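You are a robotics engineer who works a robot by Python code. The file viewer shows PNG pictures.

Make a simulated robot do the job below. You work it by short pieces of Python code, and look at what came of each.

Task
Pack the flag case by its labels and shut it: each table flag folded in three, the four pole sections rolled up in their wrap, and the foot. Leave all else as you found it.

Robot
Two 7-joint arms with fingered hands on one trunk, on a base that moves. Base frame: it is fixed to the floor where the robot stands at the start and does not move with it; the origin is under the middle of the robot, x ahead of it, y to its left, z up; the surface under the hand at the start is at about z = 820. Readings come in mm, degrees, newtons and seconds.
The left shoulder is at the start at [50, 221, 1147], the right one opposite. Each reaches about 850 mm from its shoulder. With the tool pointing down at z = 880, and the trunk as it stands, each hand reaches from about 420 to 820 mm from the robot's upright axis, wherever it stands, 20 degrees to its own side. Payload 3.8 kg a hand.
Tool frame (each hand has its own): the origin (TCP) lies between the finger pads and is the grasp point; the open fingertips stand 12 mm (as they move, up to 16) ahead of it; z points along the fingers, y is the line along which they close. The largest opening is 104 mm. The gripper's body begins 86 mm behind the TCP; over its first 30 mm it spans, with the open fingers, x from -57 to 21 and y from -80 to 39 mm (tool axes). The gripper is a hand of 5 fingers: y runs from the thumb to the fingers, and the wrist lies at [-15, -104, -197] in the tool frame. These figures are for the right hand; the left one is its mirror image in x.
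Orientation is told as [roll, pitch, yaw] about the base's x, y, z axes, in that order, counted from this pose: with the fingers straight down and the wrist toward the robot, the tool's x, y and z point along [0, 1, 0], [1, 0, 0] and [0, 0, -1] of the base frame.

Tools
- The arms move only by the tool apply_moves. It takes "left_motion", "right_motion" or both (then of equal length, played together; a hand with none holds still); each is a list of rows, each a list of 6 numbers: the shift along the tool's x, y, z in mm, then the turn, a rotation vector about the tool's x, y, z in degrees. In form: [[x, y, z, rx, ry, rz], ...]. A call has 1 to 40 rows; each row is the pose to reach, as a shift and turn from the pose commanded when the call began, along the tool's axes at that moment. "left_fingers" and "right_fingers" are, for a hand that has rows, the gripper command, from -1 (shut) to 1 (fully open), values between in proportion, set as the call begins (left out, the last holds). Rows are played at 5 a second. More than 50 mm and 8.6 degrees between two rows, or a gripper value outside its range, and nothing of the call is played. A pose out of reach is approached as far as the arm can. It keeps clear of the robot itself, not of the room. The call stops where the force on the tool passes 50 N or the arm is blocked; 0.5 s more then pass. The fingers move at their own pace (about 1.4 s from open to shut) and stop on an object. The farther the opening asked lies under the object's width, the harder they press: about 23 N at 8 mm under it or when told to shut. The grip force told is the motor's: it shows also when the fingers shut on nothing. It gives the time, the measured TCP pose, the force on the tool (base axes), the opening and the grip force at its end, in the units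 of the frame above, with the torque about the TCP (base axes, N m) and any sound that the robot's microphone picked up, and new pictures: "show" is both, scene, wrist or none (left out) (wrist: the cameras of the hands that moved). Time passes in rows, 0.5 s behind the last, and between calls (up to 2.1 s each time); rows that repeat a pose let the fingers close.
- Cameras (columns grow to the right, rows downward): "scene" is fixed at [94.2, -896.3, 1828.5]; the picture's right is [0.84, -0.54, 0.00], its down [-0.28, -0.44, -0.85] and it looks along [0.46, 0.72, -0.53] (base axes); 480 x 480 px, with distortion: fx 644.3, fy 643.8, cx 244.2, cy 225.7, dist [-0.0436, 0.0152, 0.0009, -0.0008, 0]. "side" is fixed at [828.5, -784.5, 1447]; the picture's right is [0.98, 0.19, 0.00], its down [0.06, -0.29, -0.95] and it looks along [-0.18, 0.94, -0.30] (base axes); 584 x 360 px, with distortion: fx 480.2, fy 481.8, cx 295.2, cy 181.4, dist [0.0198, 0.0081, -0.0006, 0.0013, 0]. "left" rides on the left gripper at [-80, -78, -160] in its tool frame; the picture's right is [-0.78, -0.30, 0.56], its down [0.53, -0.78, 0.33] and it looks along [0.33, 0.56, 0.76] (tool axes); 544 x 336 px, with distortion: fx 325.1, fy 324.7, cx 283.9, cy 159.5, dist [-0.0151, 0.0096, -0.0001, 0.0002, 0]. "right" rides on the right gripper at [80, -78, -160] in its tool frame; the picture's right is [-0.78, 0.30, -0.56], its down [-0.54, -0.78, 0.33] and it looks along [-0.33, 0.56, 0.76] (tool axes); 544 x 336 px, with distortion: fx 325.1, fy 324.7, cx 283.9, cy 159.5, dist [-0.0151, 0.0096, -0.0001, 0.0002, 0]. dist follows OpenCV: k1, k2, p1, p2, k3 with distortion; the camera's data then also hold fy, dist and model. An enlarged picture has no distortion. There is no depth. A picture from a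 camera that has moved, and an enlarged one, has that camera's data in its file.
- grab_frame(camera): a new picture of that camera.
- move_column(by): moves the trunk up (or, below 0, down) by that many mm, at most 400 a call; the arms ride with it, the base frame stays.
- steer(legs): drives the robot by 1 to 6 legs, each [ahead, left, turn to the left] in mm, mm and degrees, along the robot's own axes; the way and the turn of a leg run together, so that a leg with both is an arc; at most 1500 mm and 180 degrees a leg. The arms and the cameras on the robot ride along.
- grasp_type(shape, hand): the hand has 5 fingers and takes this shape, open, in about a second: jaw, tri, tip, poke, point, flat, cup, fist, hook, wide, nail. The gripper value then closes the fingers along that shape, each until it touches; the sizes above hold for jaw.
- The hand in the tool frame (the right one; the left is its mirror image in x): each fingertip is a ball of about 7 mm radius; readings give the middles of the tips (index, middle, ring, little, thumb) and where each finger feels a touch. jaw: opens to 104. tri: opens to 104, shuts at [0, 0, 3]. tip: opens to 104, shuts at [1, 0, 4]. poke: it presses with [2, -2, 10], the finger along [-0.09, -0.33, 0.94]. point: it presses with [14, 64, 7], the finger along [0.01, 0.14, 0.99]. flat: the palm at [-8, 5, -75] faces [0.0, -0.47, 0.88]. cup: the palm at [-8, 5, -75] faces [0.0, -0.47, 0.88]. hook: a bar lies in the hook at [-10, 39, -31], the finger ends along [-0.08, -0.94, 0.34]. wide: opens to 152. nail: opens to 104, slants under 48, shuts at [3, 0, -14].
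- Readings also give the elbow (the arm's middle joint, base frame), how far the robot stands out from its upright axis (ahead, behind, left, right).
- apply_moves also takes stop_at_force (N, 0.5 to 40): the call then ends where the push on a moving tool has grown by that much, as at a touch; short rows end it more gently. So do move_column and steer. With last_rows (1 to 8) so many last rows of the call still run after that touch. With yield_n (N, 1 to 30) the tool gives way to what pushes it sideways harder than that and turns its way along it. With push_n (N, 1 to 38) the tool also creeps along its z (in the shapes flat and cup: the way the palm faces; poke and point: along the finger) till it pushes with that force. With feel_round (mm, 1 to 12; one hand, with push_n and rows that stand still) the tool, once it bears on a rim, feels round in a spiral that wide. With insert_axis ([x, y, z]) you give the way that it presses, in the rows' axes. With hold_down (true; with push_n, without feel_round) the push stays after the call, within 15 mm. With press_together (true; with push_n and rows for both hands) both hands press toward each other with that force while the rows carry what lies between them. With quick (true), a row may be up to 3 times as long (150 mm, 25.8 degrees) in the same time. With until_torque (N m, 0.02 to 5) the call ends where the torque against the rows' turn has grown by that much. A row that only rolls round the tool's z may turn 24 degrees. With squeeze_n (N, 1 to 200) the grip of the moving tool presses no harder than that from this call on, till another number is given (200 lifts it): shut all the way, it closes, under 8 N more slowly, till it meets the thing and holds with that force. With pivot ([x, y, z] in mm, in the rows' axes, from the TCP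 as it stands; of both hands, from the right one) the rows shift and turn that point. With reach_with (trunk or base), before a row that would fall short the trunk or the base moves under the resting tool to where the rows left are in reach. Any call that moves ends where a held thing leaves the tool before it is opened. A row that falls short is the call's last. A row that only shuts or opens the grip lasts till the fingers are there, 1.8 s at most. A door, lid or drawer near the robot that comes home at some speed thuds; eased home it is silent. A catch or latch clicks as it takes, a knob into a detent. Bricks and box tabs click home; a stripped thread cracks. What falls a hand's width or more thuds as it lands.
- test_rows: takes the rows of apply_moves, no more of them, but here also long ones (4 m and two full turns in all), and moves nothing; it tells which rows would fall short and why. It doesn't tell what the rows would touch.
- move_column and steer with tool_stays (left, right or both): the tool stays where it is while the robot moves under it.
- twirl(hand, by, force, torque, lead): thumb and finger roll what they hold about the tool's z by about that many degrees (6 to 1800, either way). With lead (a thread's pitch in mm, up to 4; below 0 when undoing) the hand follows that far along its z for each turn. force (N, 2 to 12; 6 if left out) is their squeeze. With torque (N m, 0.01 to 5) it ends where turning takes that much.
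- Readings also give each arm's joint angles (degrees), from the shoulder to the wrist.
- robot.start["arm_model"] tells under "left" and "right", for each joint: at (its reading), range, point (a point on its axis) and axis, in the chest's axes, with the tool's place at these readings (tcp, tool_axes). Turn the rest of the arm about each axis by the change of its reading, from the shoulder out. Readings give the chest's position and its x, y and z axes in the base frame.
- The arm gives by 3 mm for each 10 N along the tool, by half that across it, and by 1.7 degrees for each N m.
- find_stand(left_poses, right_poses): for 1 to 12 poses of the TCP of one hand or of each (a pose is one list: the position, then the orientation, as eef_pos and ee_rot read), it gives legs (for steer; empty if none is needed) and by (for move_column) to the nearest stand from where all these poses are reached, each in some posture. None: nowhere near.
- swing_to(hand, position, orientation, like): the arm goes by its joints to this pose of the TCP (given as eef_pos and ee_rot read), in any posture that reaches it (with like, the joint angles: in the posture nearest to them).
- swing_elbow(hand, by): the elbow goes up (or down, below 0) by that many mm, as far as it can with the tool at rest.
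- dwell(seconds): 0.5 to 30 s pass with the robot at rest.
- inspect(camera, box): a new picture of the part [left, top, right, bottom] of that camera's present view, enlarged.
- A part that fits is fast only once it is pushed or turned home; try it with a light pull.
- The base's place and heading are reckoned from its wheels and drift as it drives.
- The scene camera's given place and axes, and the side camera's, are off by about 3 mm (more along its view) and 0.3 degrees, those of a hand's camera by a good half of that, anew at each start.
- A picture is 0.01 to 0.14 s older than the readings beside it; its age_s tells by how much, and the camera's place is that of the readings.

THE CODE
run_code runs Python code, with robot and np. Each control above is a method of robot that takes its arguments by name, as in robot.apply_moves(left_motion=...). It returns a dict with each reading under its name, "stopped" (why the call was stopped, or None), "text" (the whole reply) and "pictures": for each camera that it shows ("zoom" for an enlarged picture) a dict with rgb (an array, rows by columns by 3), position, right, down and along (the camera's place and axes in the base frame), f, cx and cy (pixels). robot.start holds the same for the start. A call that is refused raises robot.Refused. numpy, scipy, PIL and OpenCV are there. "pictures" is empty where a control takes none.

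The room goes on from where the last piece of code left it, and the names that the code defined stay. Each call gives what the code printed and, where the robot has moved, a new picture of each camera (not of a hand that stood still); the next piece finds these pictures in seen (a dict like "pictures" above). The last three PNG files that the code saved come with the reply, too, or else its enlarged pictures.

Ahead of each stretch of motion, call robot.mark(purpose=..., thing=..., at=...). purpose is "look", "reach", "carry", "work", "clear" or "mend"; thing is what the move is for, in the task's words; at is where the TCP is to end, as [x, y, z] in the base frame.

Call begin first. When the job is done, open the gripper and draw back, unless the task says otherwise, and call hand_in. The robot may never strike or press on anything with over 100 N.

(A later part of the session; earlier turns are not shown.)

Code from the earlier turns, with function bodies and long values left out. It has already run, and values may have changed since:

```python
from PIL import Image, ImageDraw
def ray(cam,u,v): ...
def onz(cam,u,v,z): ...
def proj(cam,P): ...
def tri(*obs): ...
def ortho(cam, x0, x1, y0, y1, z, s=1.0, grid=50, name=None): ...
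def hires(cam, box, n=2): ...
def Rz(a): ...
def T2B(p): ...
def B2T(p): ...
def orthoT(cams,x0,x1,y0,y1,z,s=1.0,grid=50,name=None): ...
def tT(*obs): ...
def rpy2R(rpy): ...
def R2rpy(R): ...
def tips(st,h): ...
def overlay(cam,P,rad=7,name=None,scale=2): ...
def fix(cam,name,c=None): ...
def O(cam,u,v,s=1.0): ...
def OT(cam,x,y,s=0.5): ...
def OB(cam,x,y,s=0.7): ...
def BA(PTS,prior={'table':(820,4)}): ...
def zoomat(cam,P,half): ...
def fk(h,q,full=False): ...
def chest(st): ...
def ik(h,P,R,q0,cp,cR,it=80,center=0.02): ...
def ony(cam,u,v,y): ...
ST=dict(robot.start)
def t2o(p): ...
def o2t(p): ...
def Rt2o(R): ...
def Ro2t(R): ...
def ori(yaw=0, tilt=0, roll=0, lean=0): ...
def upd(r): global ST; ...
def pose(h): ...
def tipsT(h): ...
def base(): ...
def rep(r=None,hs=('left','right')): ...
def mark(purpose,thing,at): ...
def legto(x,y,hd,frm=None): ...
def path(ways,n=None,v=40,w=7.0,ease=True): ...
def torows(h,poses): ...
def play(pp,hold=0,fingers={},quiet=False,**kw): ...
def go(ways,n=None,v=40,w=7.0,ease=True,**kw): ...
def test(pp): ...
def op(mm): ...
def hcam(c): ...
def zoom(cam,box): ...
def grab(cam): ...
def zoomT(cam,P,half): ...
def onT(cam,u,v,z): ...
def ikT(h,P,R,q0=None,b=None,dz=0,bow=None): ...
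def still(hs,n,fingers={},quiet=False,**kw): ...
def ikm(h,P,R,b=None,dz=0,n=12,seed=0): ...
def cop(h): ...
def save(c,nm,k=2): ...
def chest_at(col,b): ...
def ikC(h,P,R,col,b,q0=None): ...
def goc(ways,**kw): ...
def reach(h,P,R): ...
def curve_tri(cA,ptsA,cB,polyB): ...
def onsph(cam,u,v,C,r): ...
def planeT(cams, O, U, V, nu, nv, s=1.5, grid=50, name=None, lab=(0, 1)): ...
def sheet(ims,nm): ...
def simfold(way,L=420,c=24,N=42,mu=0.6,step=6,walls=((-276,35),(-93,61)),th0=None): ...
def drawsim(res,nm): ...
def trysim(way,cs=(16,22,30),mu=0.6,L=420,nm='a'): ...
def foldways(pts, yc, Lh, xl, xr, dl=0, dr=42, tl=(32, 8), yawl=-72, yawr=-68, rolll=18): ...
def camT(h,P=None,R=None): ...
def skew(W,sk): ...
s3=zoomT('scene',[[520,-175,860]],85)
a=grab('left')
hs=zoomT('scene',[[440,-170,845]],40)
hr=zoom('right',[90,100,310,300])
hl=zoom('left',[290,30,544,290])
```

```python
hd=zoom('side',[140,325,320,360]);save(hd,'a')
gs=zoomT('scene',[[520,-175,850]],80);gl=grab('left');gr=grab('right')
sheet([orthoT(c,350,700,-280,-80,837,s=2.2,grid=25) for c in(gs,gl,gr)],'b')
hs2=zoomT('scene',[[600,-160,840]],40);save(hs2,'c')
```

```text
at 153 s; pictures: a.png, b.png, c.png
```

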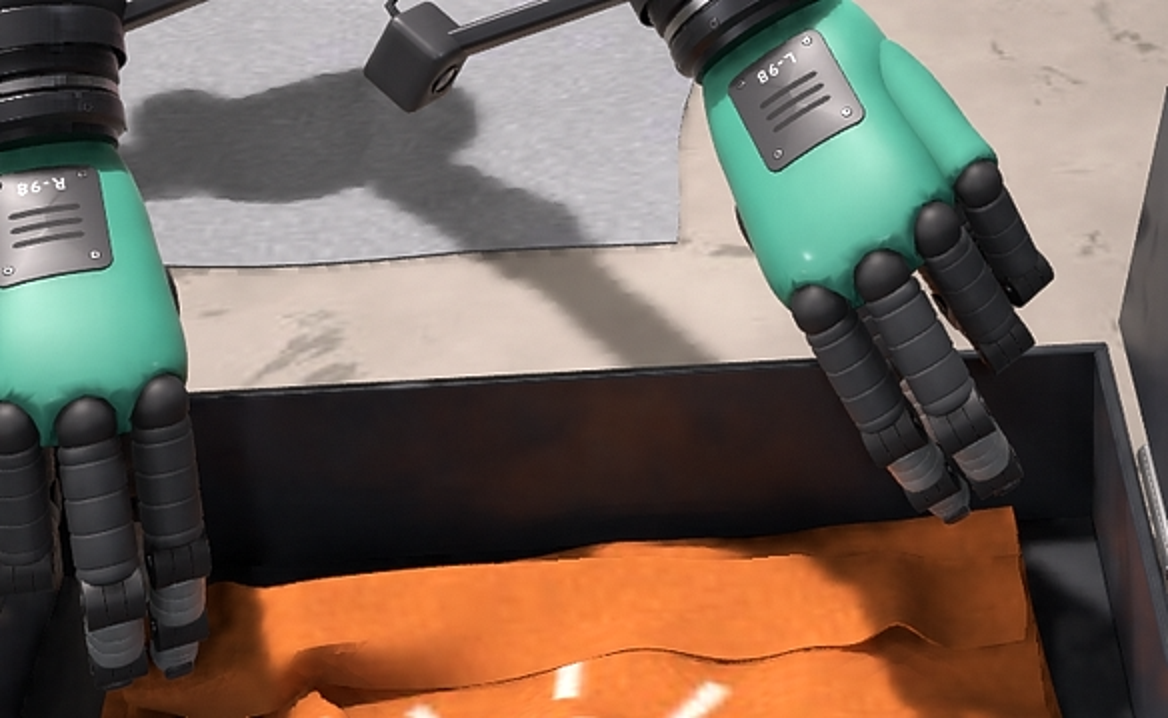

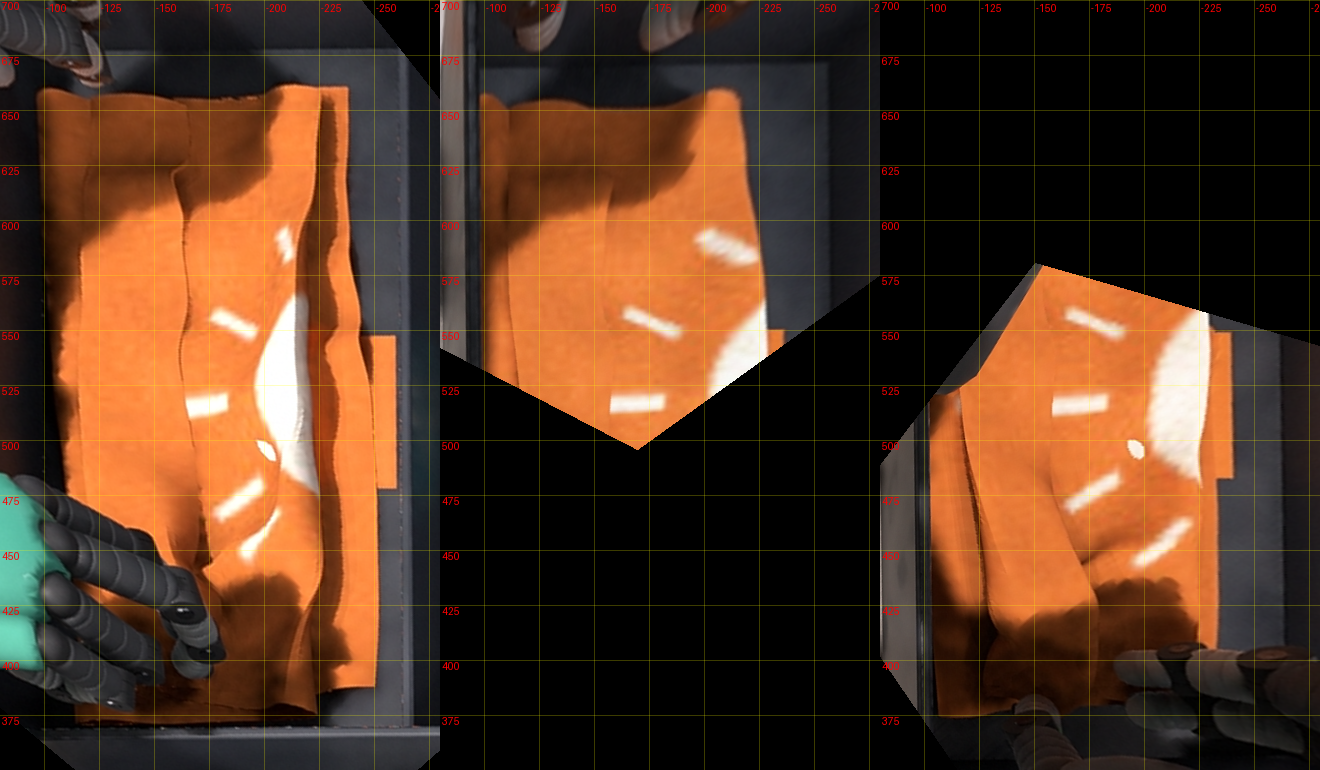

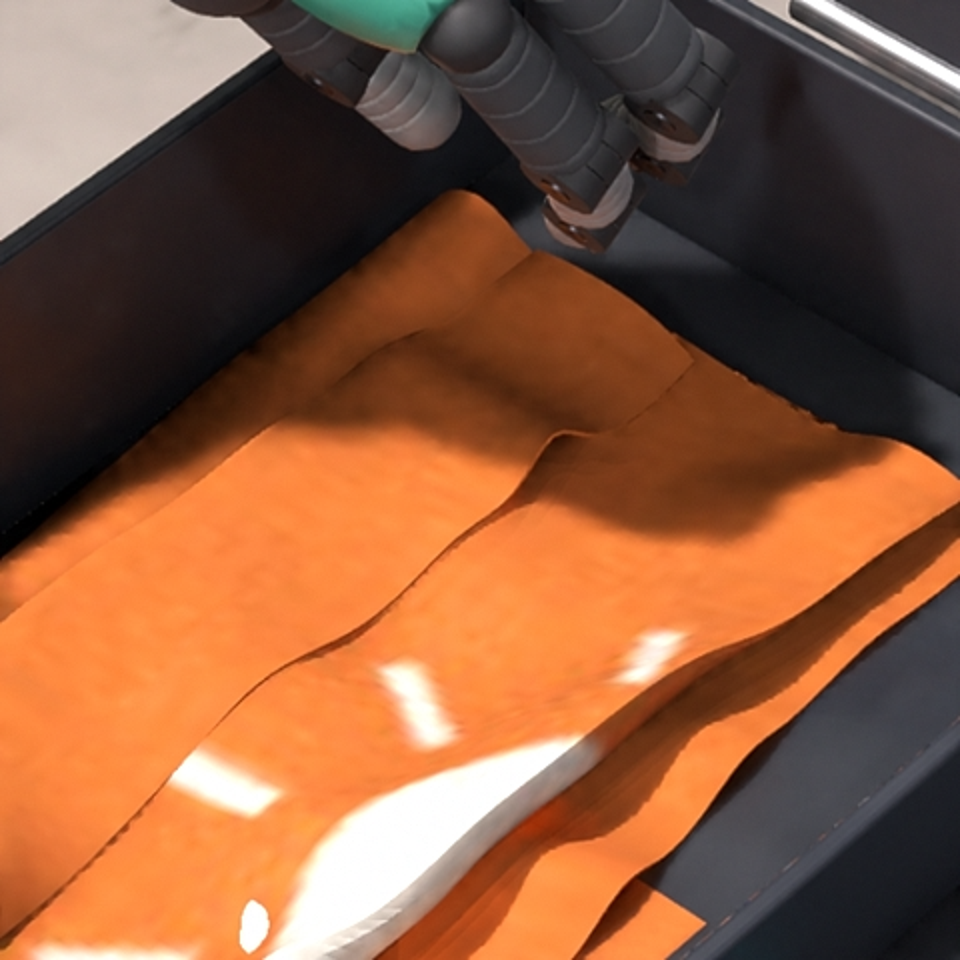

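```python
def bright(c,g=0.55):
    d=dict(c);d['rgb']=(255*(c['rgb']/255.)**g).astype(np.uint8);return d
hs3=zoomT('scene',[[410,-170,840]],27);save(bright(hs3),'a')
hr3=zoom('right',[170,150,300,290]);save(bright(hr3),'b')
hd3=zoom('side',[155,330,225,360]);save(bright(hd3),'c')
print(tT((hs,280/2,712/2),(hr,787/2,430/2)),tT((hs,540/2,517/2),(hr,565/2,202/2)),tT((hs,850/2,432/2),(grab('right'),345/2,168/2)))
print(tT((hs2,555/2,432/2),(hl,545/2,352/2)),tT((hs2,535/2,252/2),(hl,503/2,575/2)))
print(tipsT('right')[[0,1,4]])
```

```text
(array([ 383.1, -172.6,  838.4]), [4.5, 4.5]) (array([ 444.9, -173.9,  835.5]), [2.1, 2.1]) (array([ 497.2, -199.3,  833.4]), [0.3, 0.3])
(array([ 618. , -159.2,  836.2]), [2.4, 2.4]) (array([ 662.9, -114.4,  826.8]), [0.2, 0.2])
[[ 401.1 -178.   858.9]
 [ 385.2 -182.9  858.8]
 [ 382.2 -141.   855.2]]
at 153 s; pictures: a.png, b.png, c.png
```

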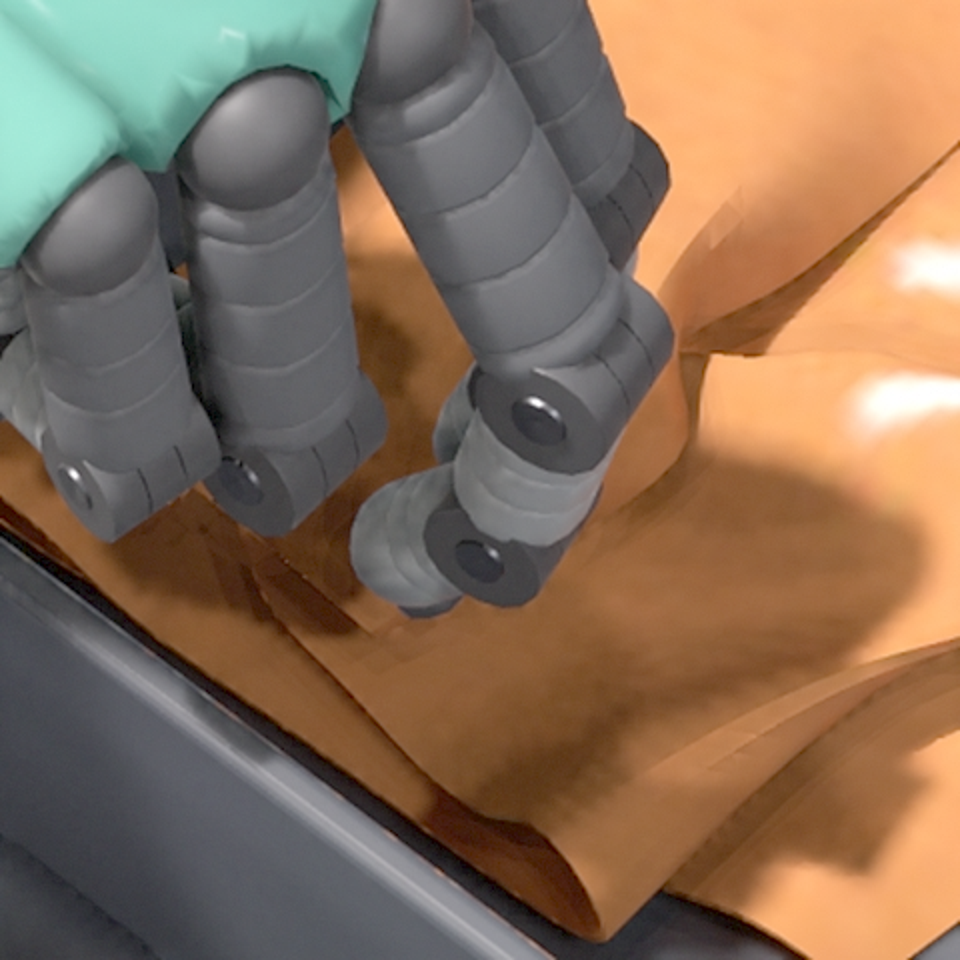

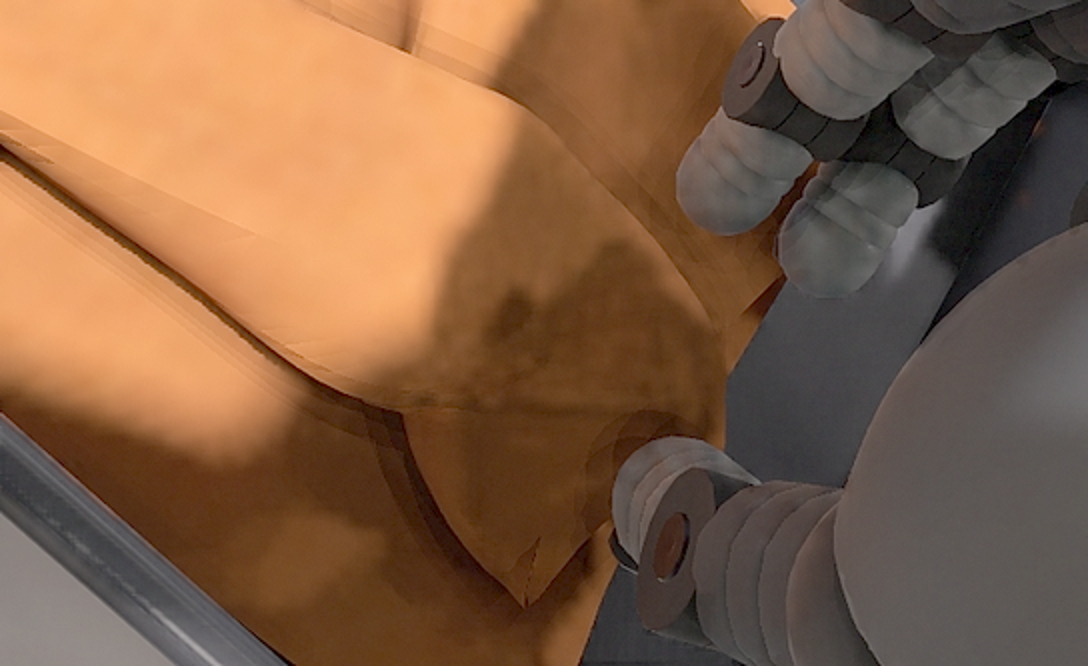

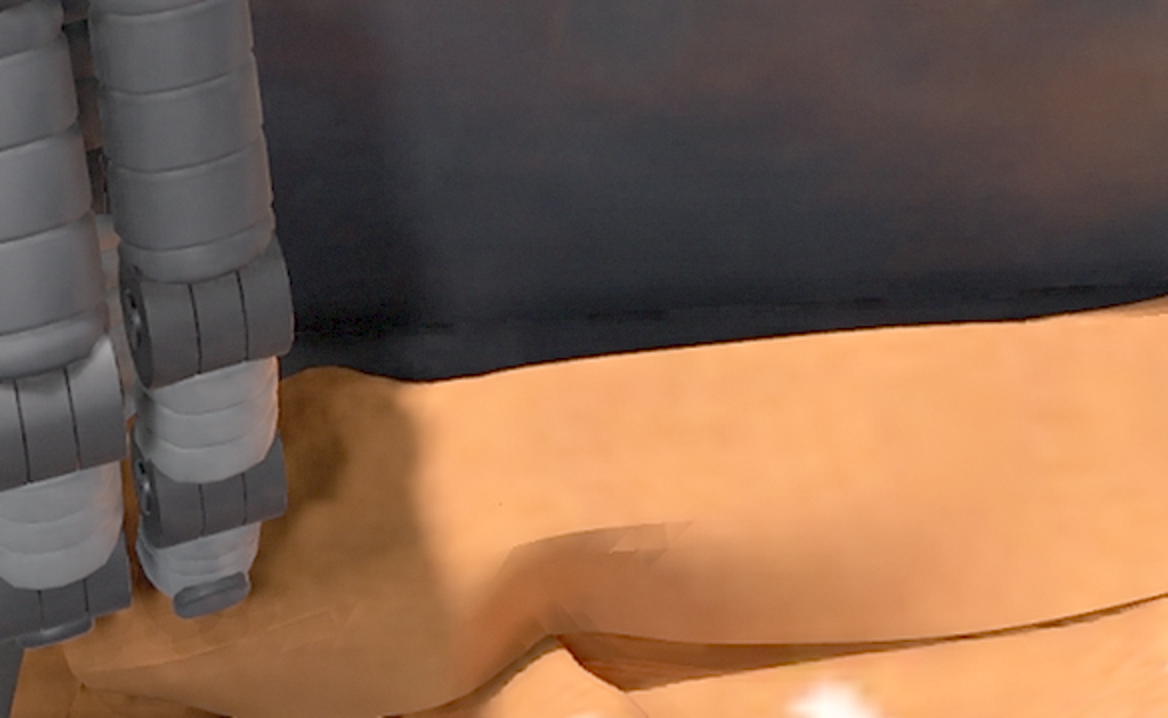

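```python
for nm,(u,v) in dict(tip=(527,605),c1=(405,412),c2=(280,352),corner=(727,350),e1=(510,97)).items():
    print(nm,[onT(hr3,u/2,v/2,z).round() for z in(834,840,846)])
print(curve_tri(hd3,[(330,366),(420,382),(600,357)],hr3,[(527,605),(440,510),(405,412),(280,352),(0,147)]))
print(tT((hs3,205/2,528/2),(hr3,527/2,605/2)),tT((hs3,372/2,634/2),(hr3,727/2,350/2)),tT((hd3,80/2,688/2),(hr3,727/2,350/2)))
```

```text
tip [array([ 383., -128.,  834.]), array([ 385., -126.,  840.]), array([ 387., -123.,  846.])]
c1 [array([ 410., -136.,  834.]), array([ 411., -133.,  840.]), array([ 412., -130.,  846.])]
c2 [array([ 427., -130.,  834.]), array([ 427., -128.,  840.]), array([ 428., -125.,  846.])]
corner [array([ 380., -177.,  834.]), array([ 382., -172.,  840.]), array([ 384., -168.,  846.])]
e1 [array([ 428., -181.,  834.]), array([ 429., -176.,  840.]), array([ 429., -172.,  846.])]
[(array([ 410., -129.,  845.]), 0.1), (array([ 421., -129.,  842.]), 0.0), (array([ 442., -125.,  842.]), 0.2)]
(array([ 385.8, -135.9,  825.9]), [6.6, 6.6]) (array([ 383.7, -174.3,  839.3]), [2.4, 2.4]) (array([ 384.3, -174.1,  836.6]), [3.3, 3.3])
at 153 s; pictures: none, as the robot has not moved
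```

```python
fs=zoomT('scene',[[580,-220,840]],45);save(fs,'a')
fs2=zoomT('scene',[[450,-220,840]],45);save(fs2,'b')
fl=zoom('left',[300,0,480,165]);fr=zoom('right',[110,0,320,170])
sheet([Image.fromarray(fl['rgb']),Image.fromarray(fr['rgb'])],'c')
```

```text
at 153 s; pictures: a.png, b.png, c.png
```

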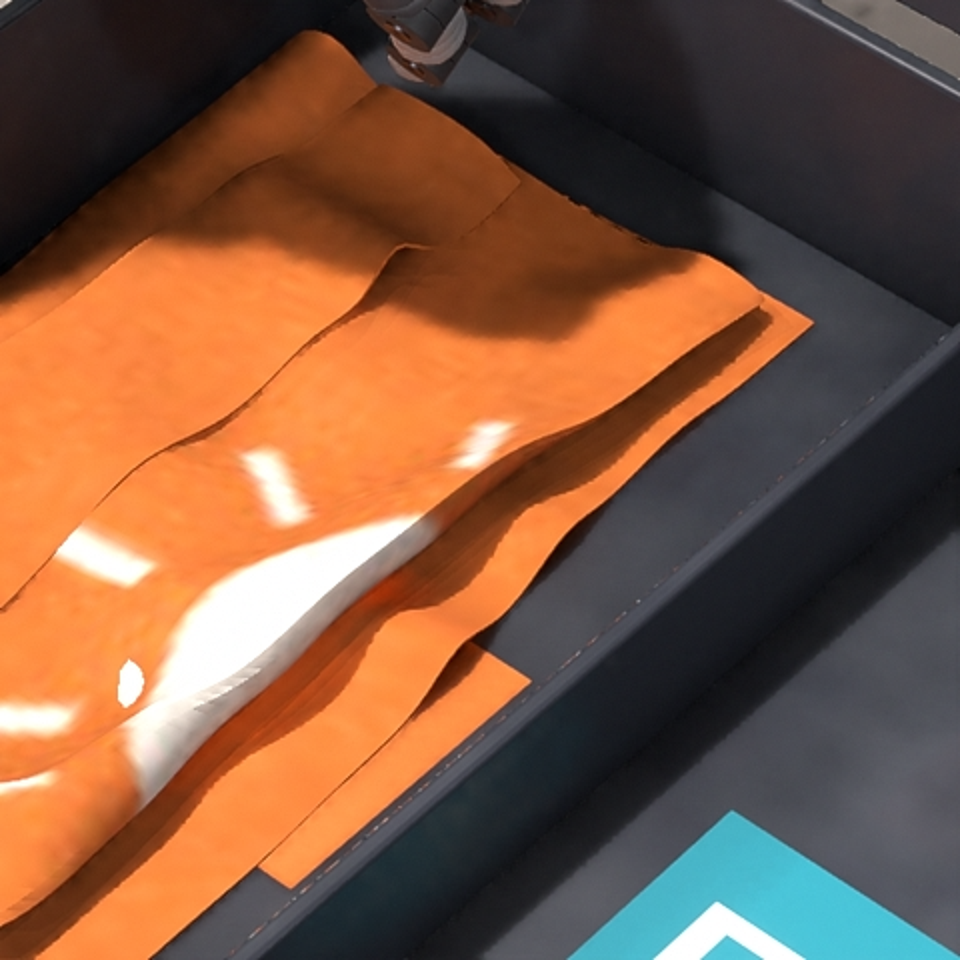

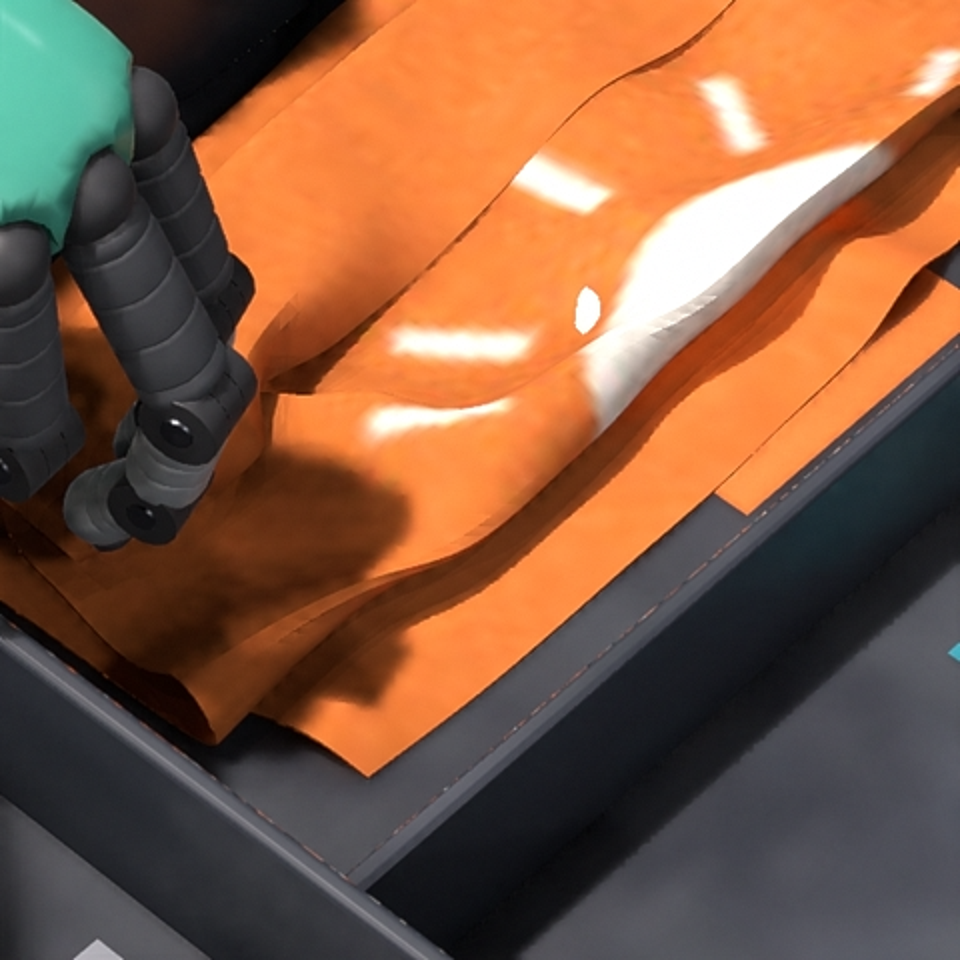

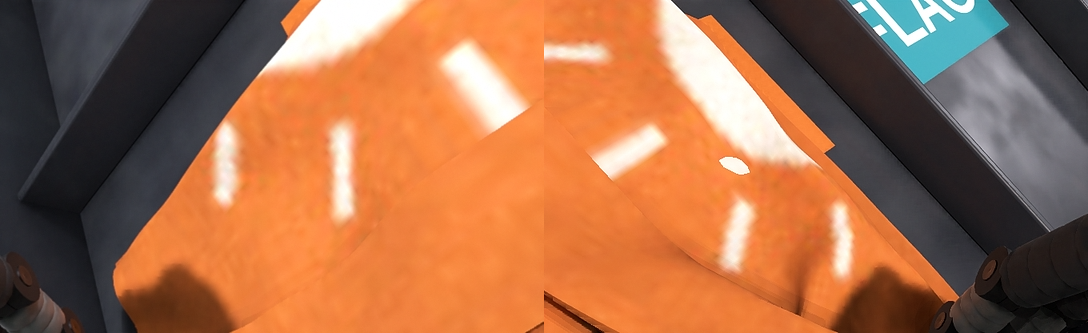

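```python
print('white far end',tT((fs,432/2,518/2),(fl,259,75)))
print('ray3 outer',tT((fs,462/2,464/2),(fl,225,122)),'inner',tT((fs,505/2,424/2),(fl,224,205)))
print('ray2',tT((fs,293/2,523/2),(fl,344,122)),tT((fs,260/2,452/2),(fl,343,220)))
print('far end crest',tT((fs,762/2,300/2),(fl,117,263)))
print('white near end',tT((fs2,583/2,365/2),(fr,820-544,167)))
print('ray near',tT((fs2,508/2,406/2),(fr,841-544,202)),tT((fs2,368/2,428/2),(fr,843-544,276)))
print('ray near2',tT((fs2,530/2,346/2),(fr,744-544,201)),tT((fs2,393/2,341/2),(fr,733-544,270)))
for z in(838,844,850): print(z,[onT(fs2,u/2,v/2,z).round() for u,v in[(177,678),(300,615),(460,545)]],[onT(fs,u/2,v/2,z).round() for u,v in[(600,410),(760,302)]])
print('lower hinge near',onT(fs2,215/2,742/2,830))
```

```text
white far end (array([ 561.2, -220.8,  843. ]), [0.9, 0.9])
ray3 outer (array([ 576.5, -215.9,  844.3]), [0.0, 0.0]) inner (array([ 601. , -204.9,  828.8]), [1.0, 1.0])
ray2 (array([ 550.1, -193.1,  831.9]), [0.9, 0.9]) (array([ 564.7, -170.6,  826.5]), [0.3, 0.3])
far end crest (array([ 662.6, -222.5,  830.3]), [0.8, 0.8])
white near end (array([ 477.5, -217.5,  846.2]), [0.9, 0.9])
ray near (array([ 462.3, -213.3,  845.3]), [0.0, 0.0]) (array([ 442.9, -193.9,  840.8]), [0.6, 0.6])
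ray near2 (array([ 485.9, -194.6,  829.2]), [0.4, 0.4]) (array([ 469.7, -172.3,  827.6]), [0.8, 0.8])
838 [array([ 380., -209.,  838.]), array([ 405., -215.,  838.]), array([ 437., -226.,  838.])] [array([ 611., -223.,  838.]), array([ 657., -227.,  838.])]
844 [array([ 377., -213.,  844.]), array([ 402., -219.,  844.]), array([ 433., -230.,  844.])] [array([ 606., -227.,  844.]), array([ 652., -231.,  844.])]
850 [array([ 373., -217.,  850.]), array([ 398., -223.,  850.]), array([ 429., -234.,  850.])] [array([ 602., -231.,  850.]), array([ 647., -235.,  850.])]
lower hinge near [ 378.9 -219.5  830. ]
at 153 s; pictures: none, as the robot has not moved
```

```python
mark('mend','orange flag',[610,-217,845])
Rl=ori(-73,-2,3);Rr=ori(-73,-2,0)
print('cam gap',np.linalg.norm(camT('left',[611,-217,845],Rl)-camT('right',[415,-215,845],Rr)))
goc({'left':[([625,-180,888],ori(-77,2,15)),([612,-214,872],Rl),([611,-217,845],Rl)],'right':[([396,-180,876],ori(-74,2)),([413,-212,870],Rr),([415,-215,845],Rr)]},v=18,hold=1,fingers={'left':op(36),'right':op(36)})
print(tipsT('left')[[0,1,4]],tipsT('right')[[0,1,4]])
a=zoom('left',[200,110,440,310]);b=zoom('right',[110,110,350,310]);save(bright(a,.7),'a');save(bright(b,.7),'b')
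s3=zoomT('scene',[[520,-200,850]],85);save(s3,'c')
```

```text
cam gap 62.075615051236035
  | left joints allow a turn about the tool's z of: [20.0, -90.0]
  | right joints allow a turn about the tool's z of: [40.0, -90.0]
left P [ 611.3 -216.9  844.9] rpy [  3.1   2.  -73.2] F [-0.1, -0.4, -1.1] w 34.1 g 0.1 q [70, 23, -42, 55, 59, -66, -25]
right P [ 414.6 -215.   847.1] rpy [ -0.    1.8 -72.9] F [0.2, -0.1, -0.5] w 35.9 g 0.0 q [93, -2, -96, 74, -126, 97, -66]
base [-72.7  33.7 -34.9] chest [ -57.    23.4 1131.9] bow 9.4 t 155.1
[[ 609.9 -243.5  839.1]
 [ 626.7 -238.3  840.5]
 [ 604.2 -192.2  842.9]] [[ 430.  -237.   841.8]
 [ 412.8 -240.8  842.5]
 [ 407.5 -190.1  844.7]]
at 155 s; pictures: scene, right, left, side, a.png, b.png, c.png
```

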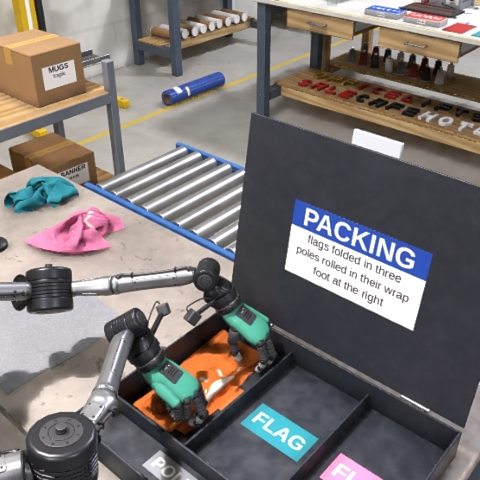

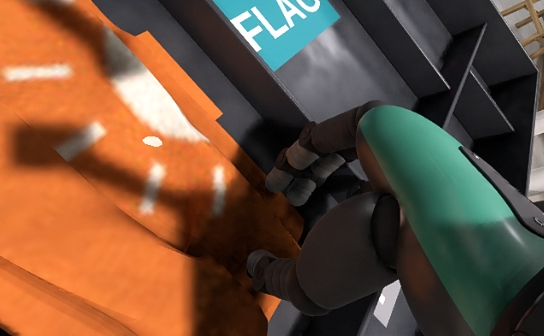

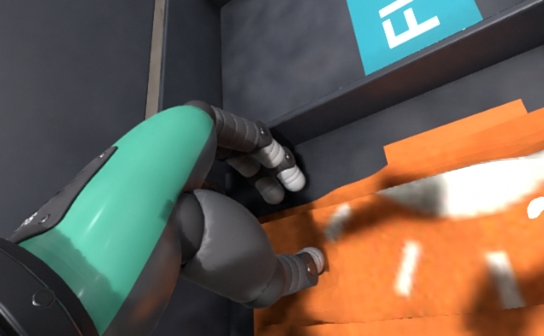

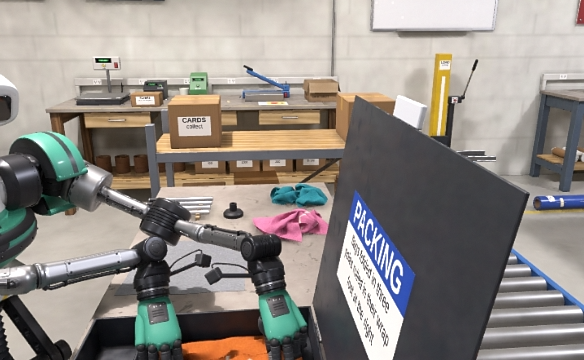

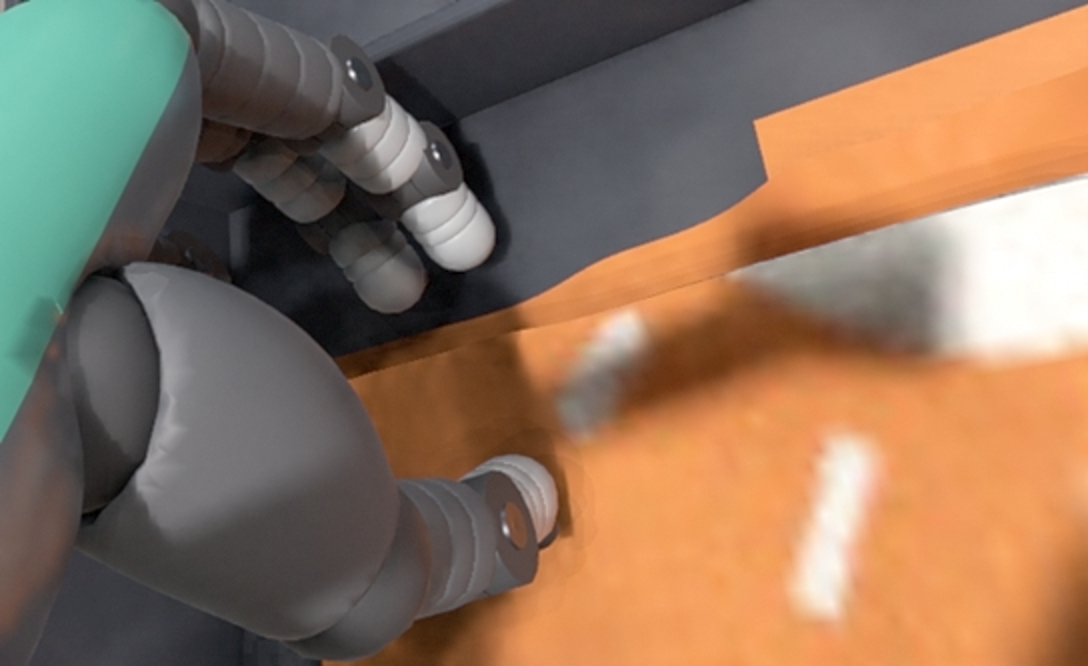

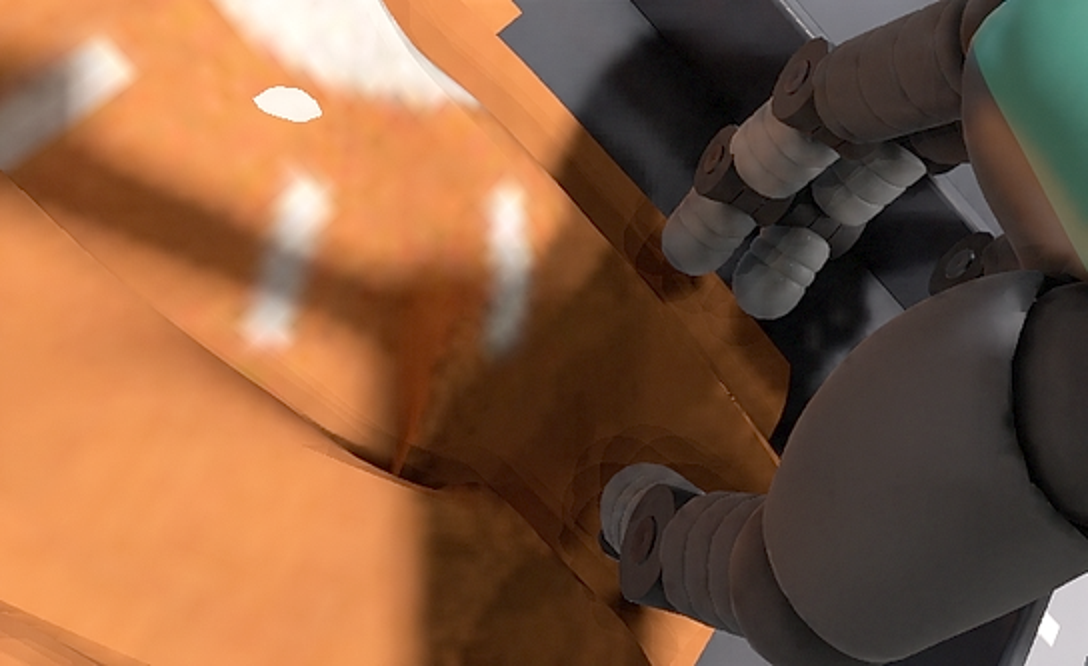

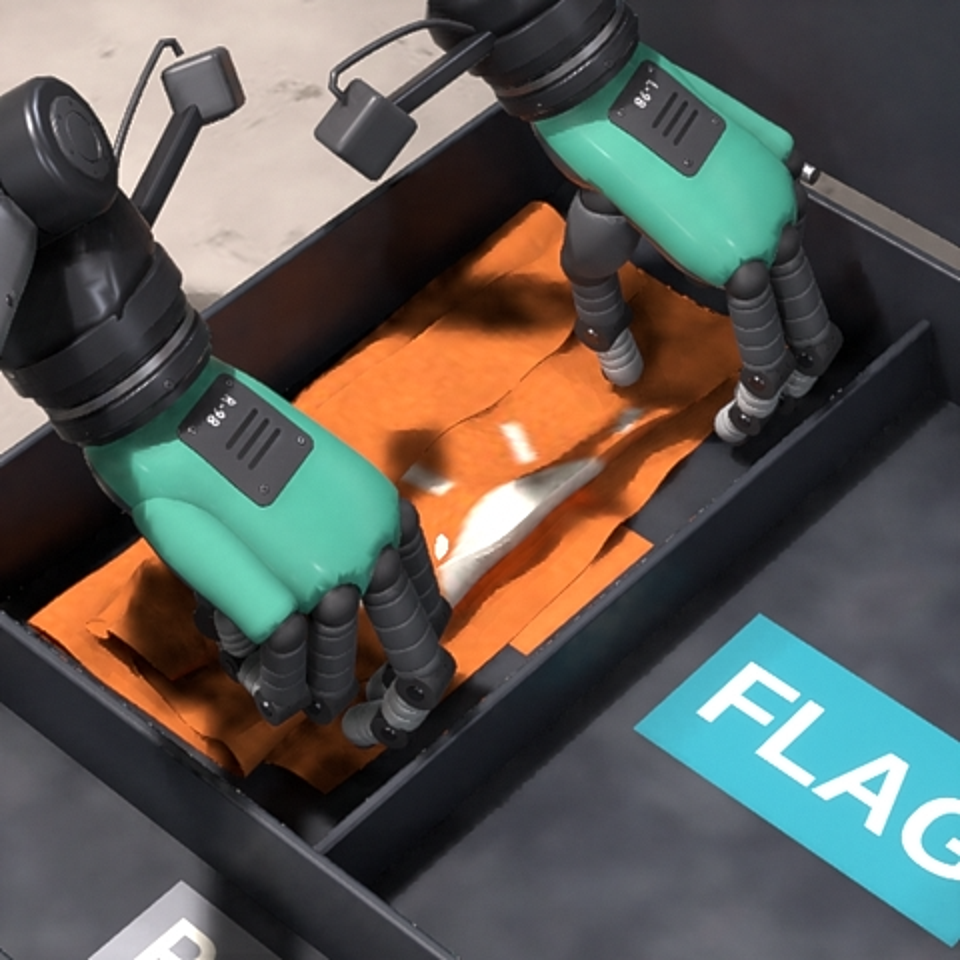

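```python
Rl=ori(-73,0,1);Rr=ori(-73,-0.5,0)
go({'left':[([611,-215,843.3],Rl)],'right':[([415,-214,843.3],Rr)]},n=2,hold=3)
print(tipsT('left')[[0,1,4]],tipsT('right')[[0,1,4]])
if max(ST['left_mean force'][2],ST['right_mean force'][2])<4:
    still(['left','right'],6,fingers={'left':-1,'right':-1})
a=zoom('left',[200,110,440,310]);b=zoom('right',[110,110,350,310]);save(bright(a,.7),'a');save(bright(b,.7),'b')
s3=zoomT('scene',[[520,-200,850]],85);save(s3,'c')
```

```text
| left_mean force: [-0.13, -0.18, -0.34]
  | right_mean force: [-0.2, -0.15, -0.1]
  | left joints allow a turn about the tool's z of: [20.0, -90.0]
  | right joints allow a turn about the tool's z of: [40.0, -90.0]
left P [ 611.2 -213.8  844.4] rpy [  1.2   0.2 -72.9] F [0.6, 0.4, -0.1] w 34.1 g 0.0 q [69, 24, -40, 55, 61, -66, -26]
right P [ 414.8 -213.3  843.4] rpy [ -0.1   0.7 -73. ] F [-0.2, 0.7, -0.4] w 35.9 g 0.0 q [93, -2, -97, 73, -127, 97, -65]
base [-72.7  33.6 -34.9] chest [ -57.    23.4 1131.9] bow 9.4 t 156.1
[[ 609.8 -240.6  839.7]
 [ 626.6 -235.3  840.5]
 [ 603.9 -189.3  841.6]] [[ 430.1 -235.4  838.6]
 [ 413.  -239.2  839.3]
 [ 407.7 -188.4  840.5]]
  | left_mean force: [-0.06, -0.08, 0.45]
  | right_mean force: [0.13, 0.04, 0.46]
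  | left joints allow a turn about the tool's z of: [20.0, -90.0]
  | right joints allow a turn about the tool's z of: [40.0, -90.0]
left P [ 611.1 -213.5  844.4] rpy [  1.2   0.2 -72.9] F [0.2, -1.0, 1.0] w 0.0 g 22.8 q [69, 24, -40, 55, 61, -66, -26]
right P [ 415.8 -214.5  842.9] rpy [  0.    0.7 -73. ] F [0.9, -0.1, 1.1] w 0.0 g 22.9 q [93, -2, -97, 73, -127, 97, -65]
base [-72.7  33.7 -34.9] chest [ -57.1   23.7 1131.9] bow 9.4 t 158.6
at 159 s; pictures: scene, right, left, side, a.png, b.png, c.png
```

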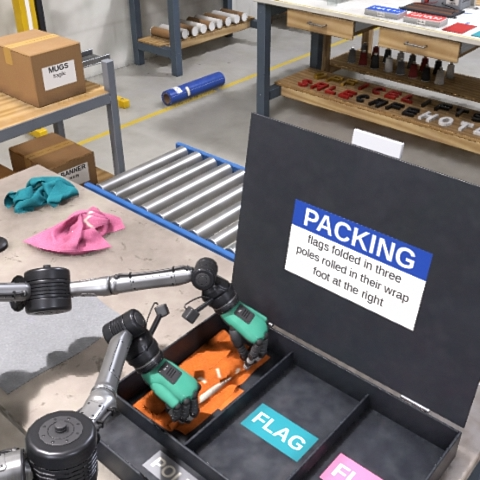

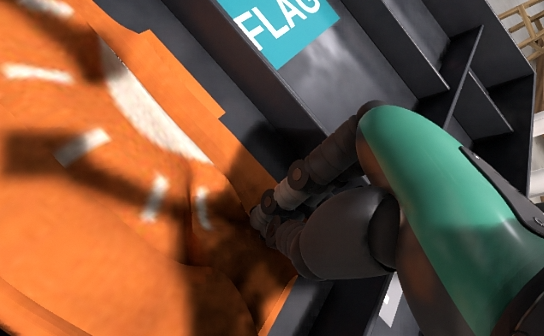

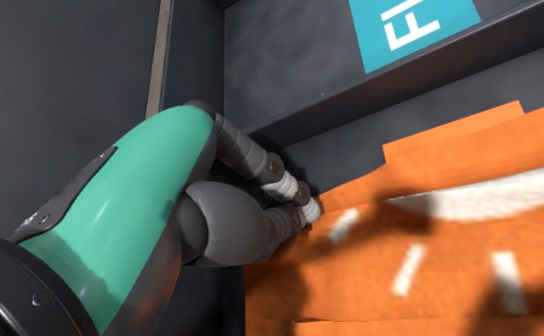

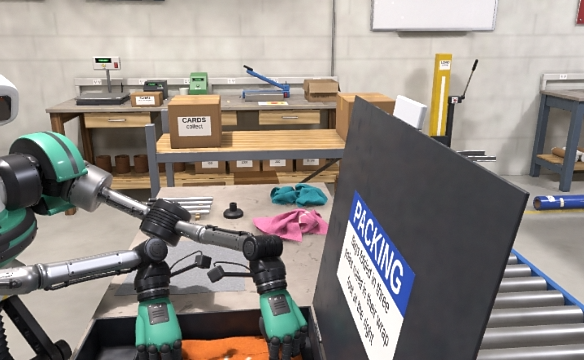

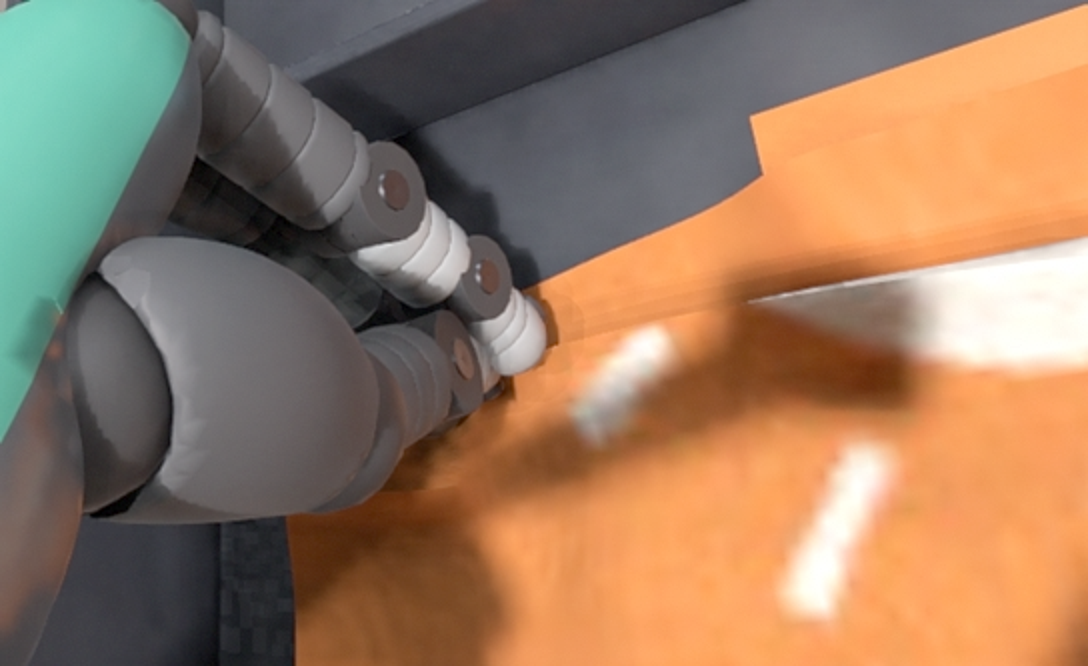

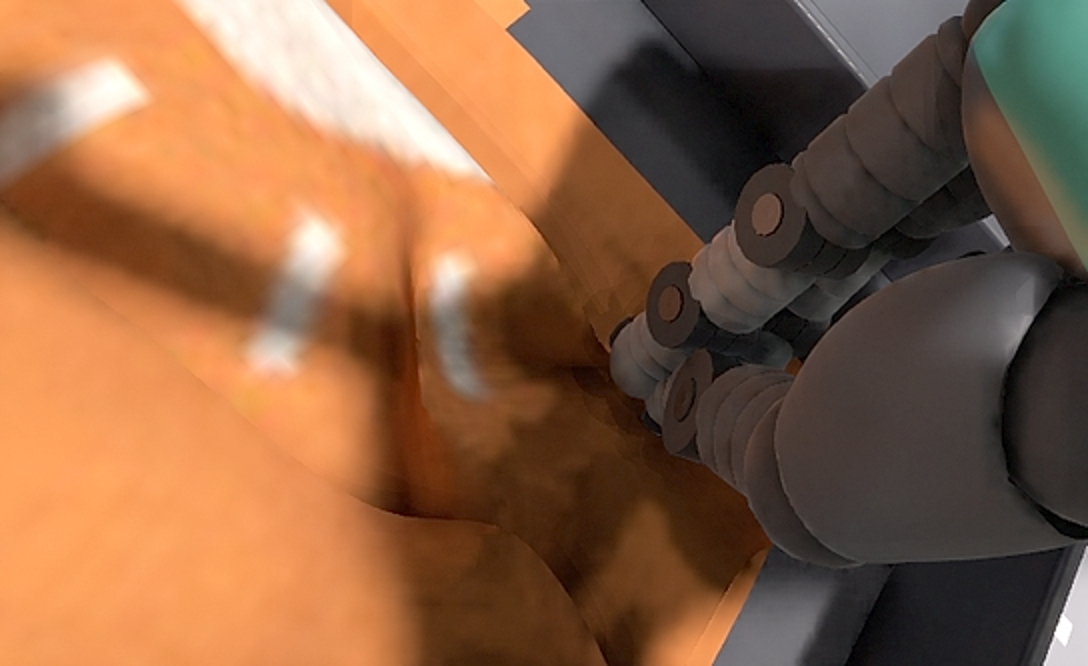

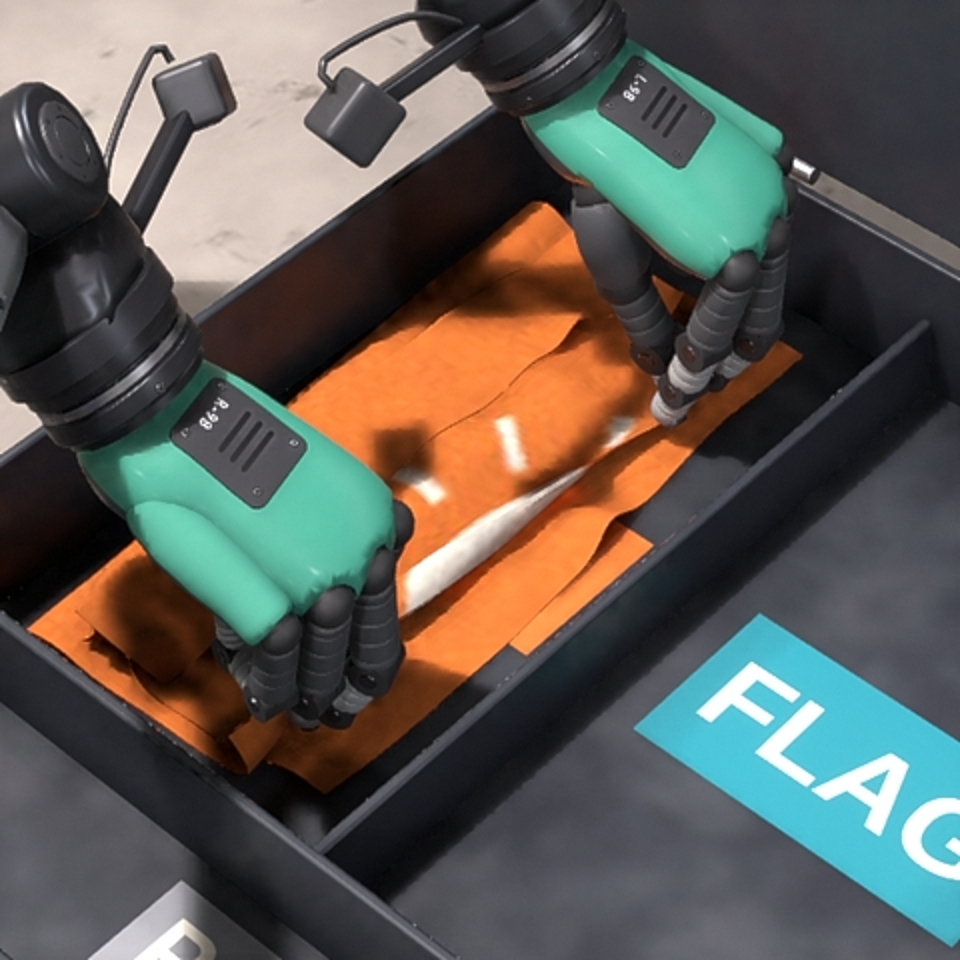

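```python
go({'left':[([611,-208,878],Rl)],'right':[([415,-208,878],Rr)]},n=3,hold=1)
a=zoom('left',[200,110,440,310]);b=zoom('right',[110,110,350,310]);save(bright(a,.7),'a');save(bright(b,.7),'b')
s3=zoomT('scene',[[520,-200,850]],85);save(s3,'c')
```

```text
| left joints allow a turn about the tool's z of: [30.0, -100.0]
  | right joints allow a turn about the tool's z of: [40.0, -90.0]
left P [ 610.6 -208.6  878.2] rpy [  0.7   0.  -72.8] F [-0.8, 0.3, 0.2] w 0.0 g 22.8 q [71, 26, -39, 58, 61, -69, -24]
right P [ 413.5 -207.3  876.9] rpy [  0.    0.2 -73.1] F [-0.6, -0.1, -0.7] w 0.0 g 23.0 q [96, -2, -95, 76, -125, 100, -65]
base [-72.7  33.7 -34.9] chest [ -57.2   23.6 1131.9] bow 9.4 t 159.8
at 161 s; pictures: scene, right, left, side, a.png, b.png, c.png
```

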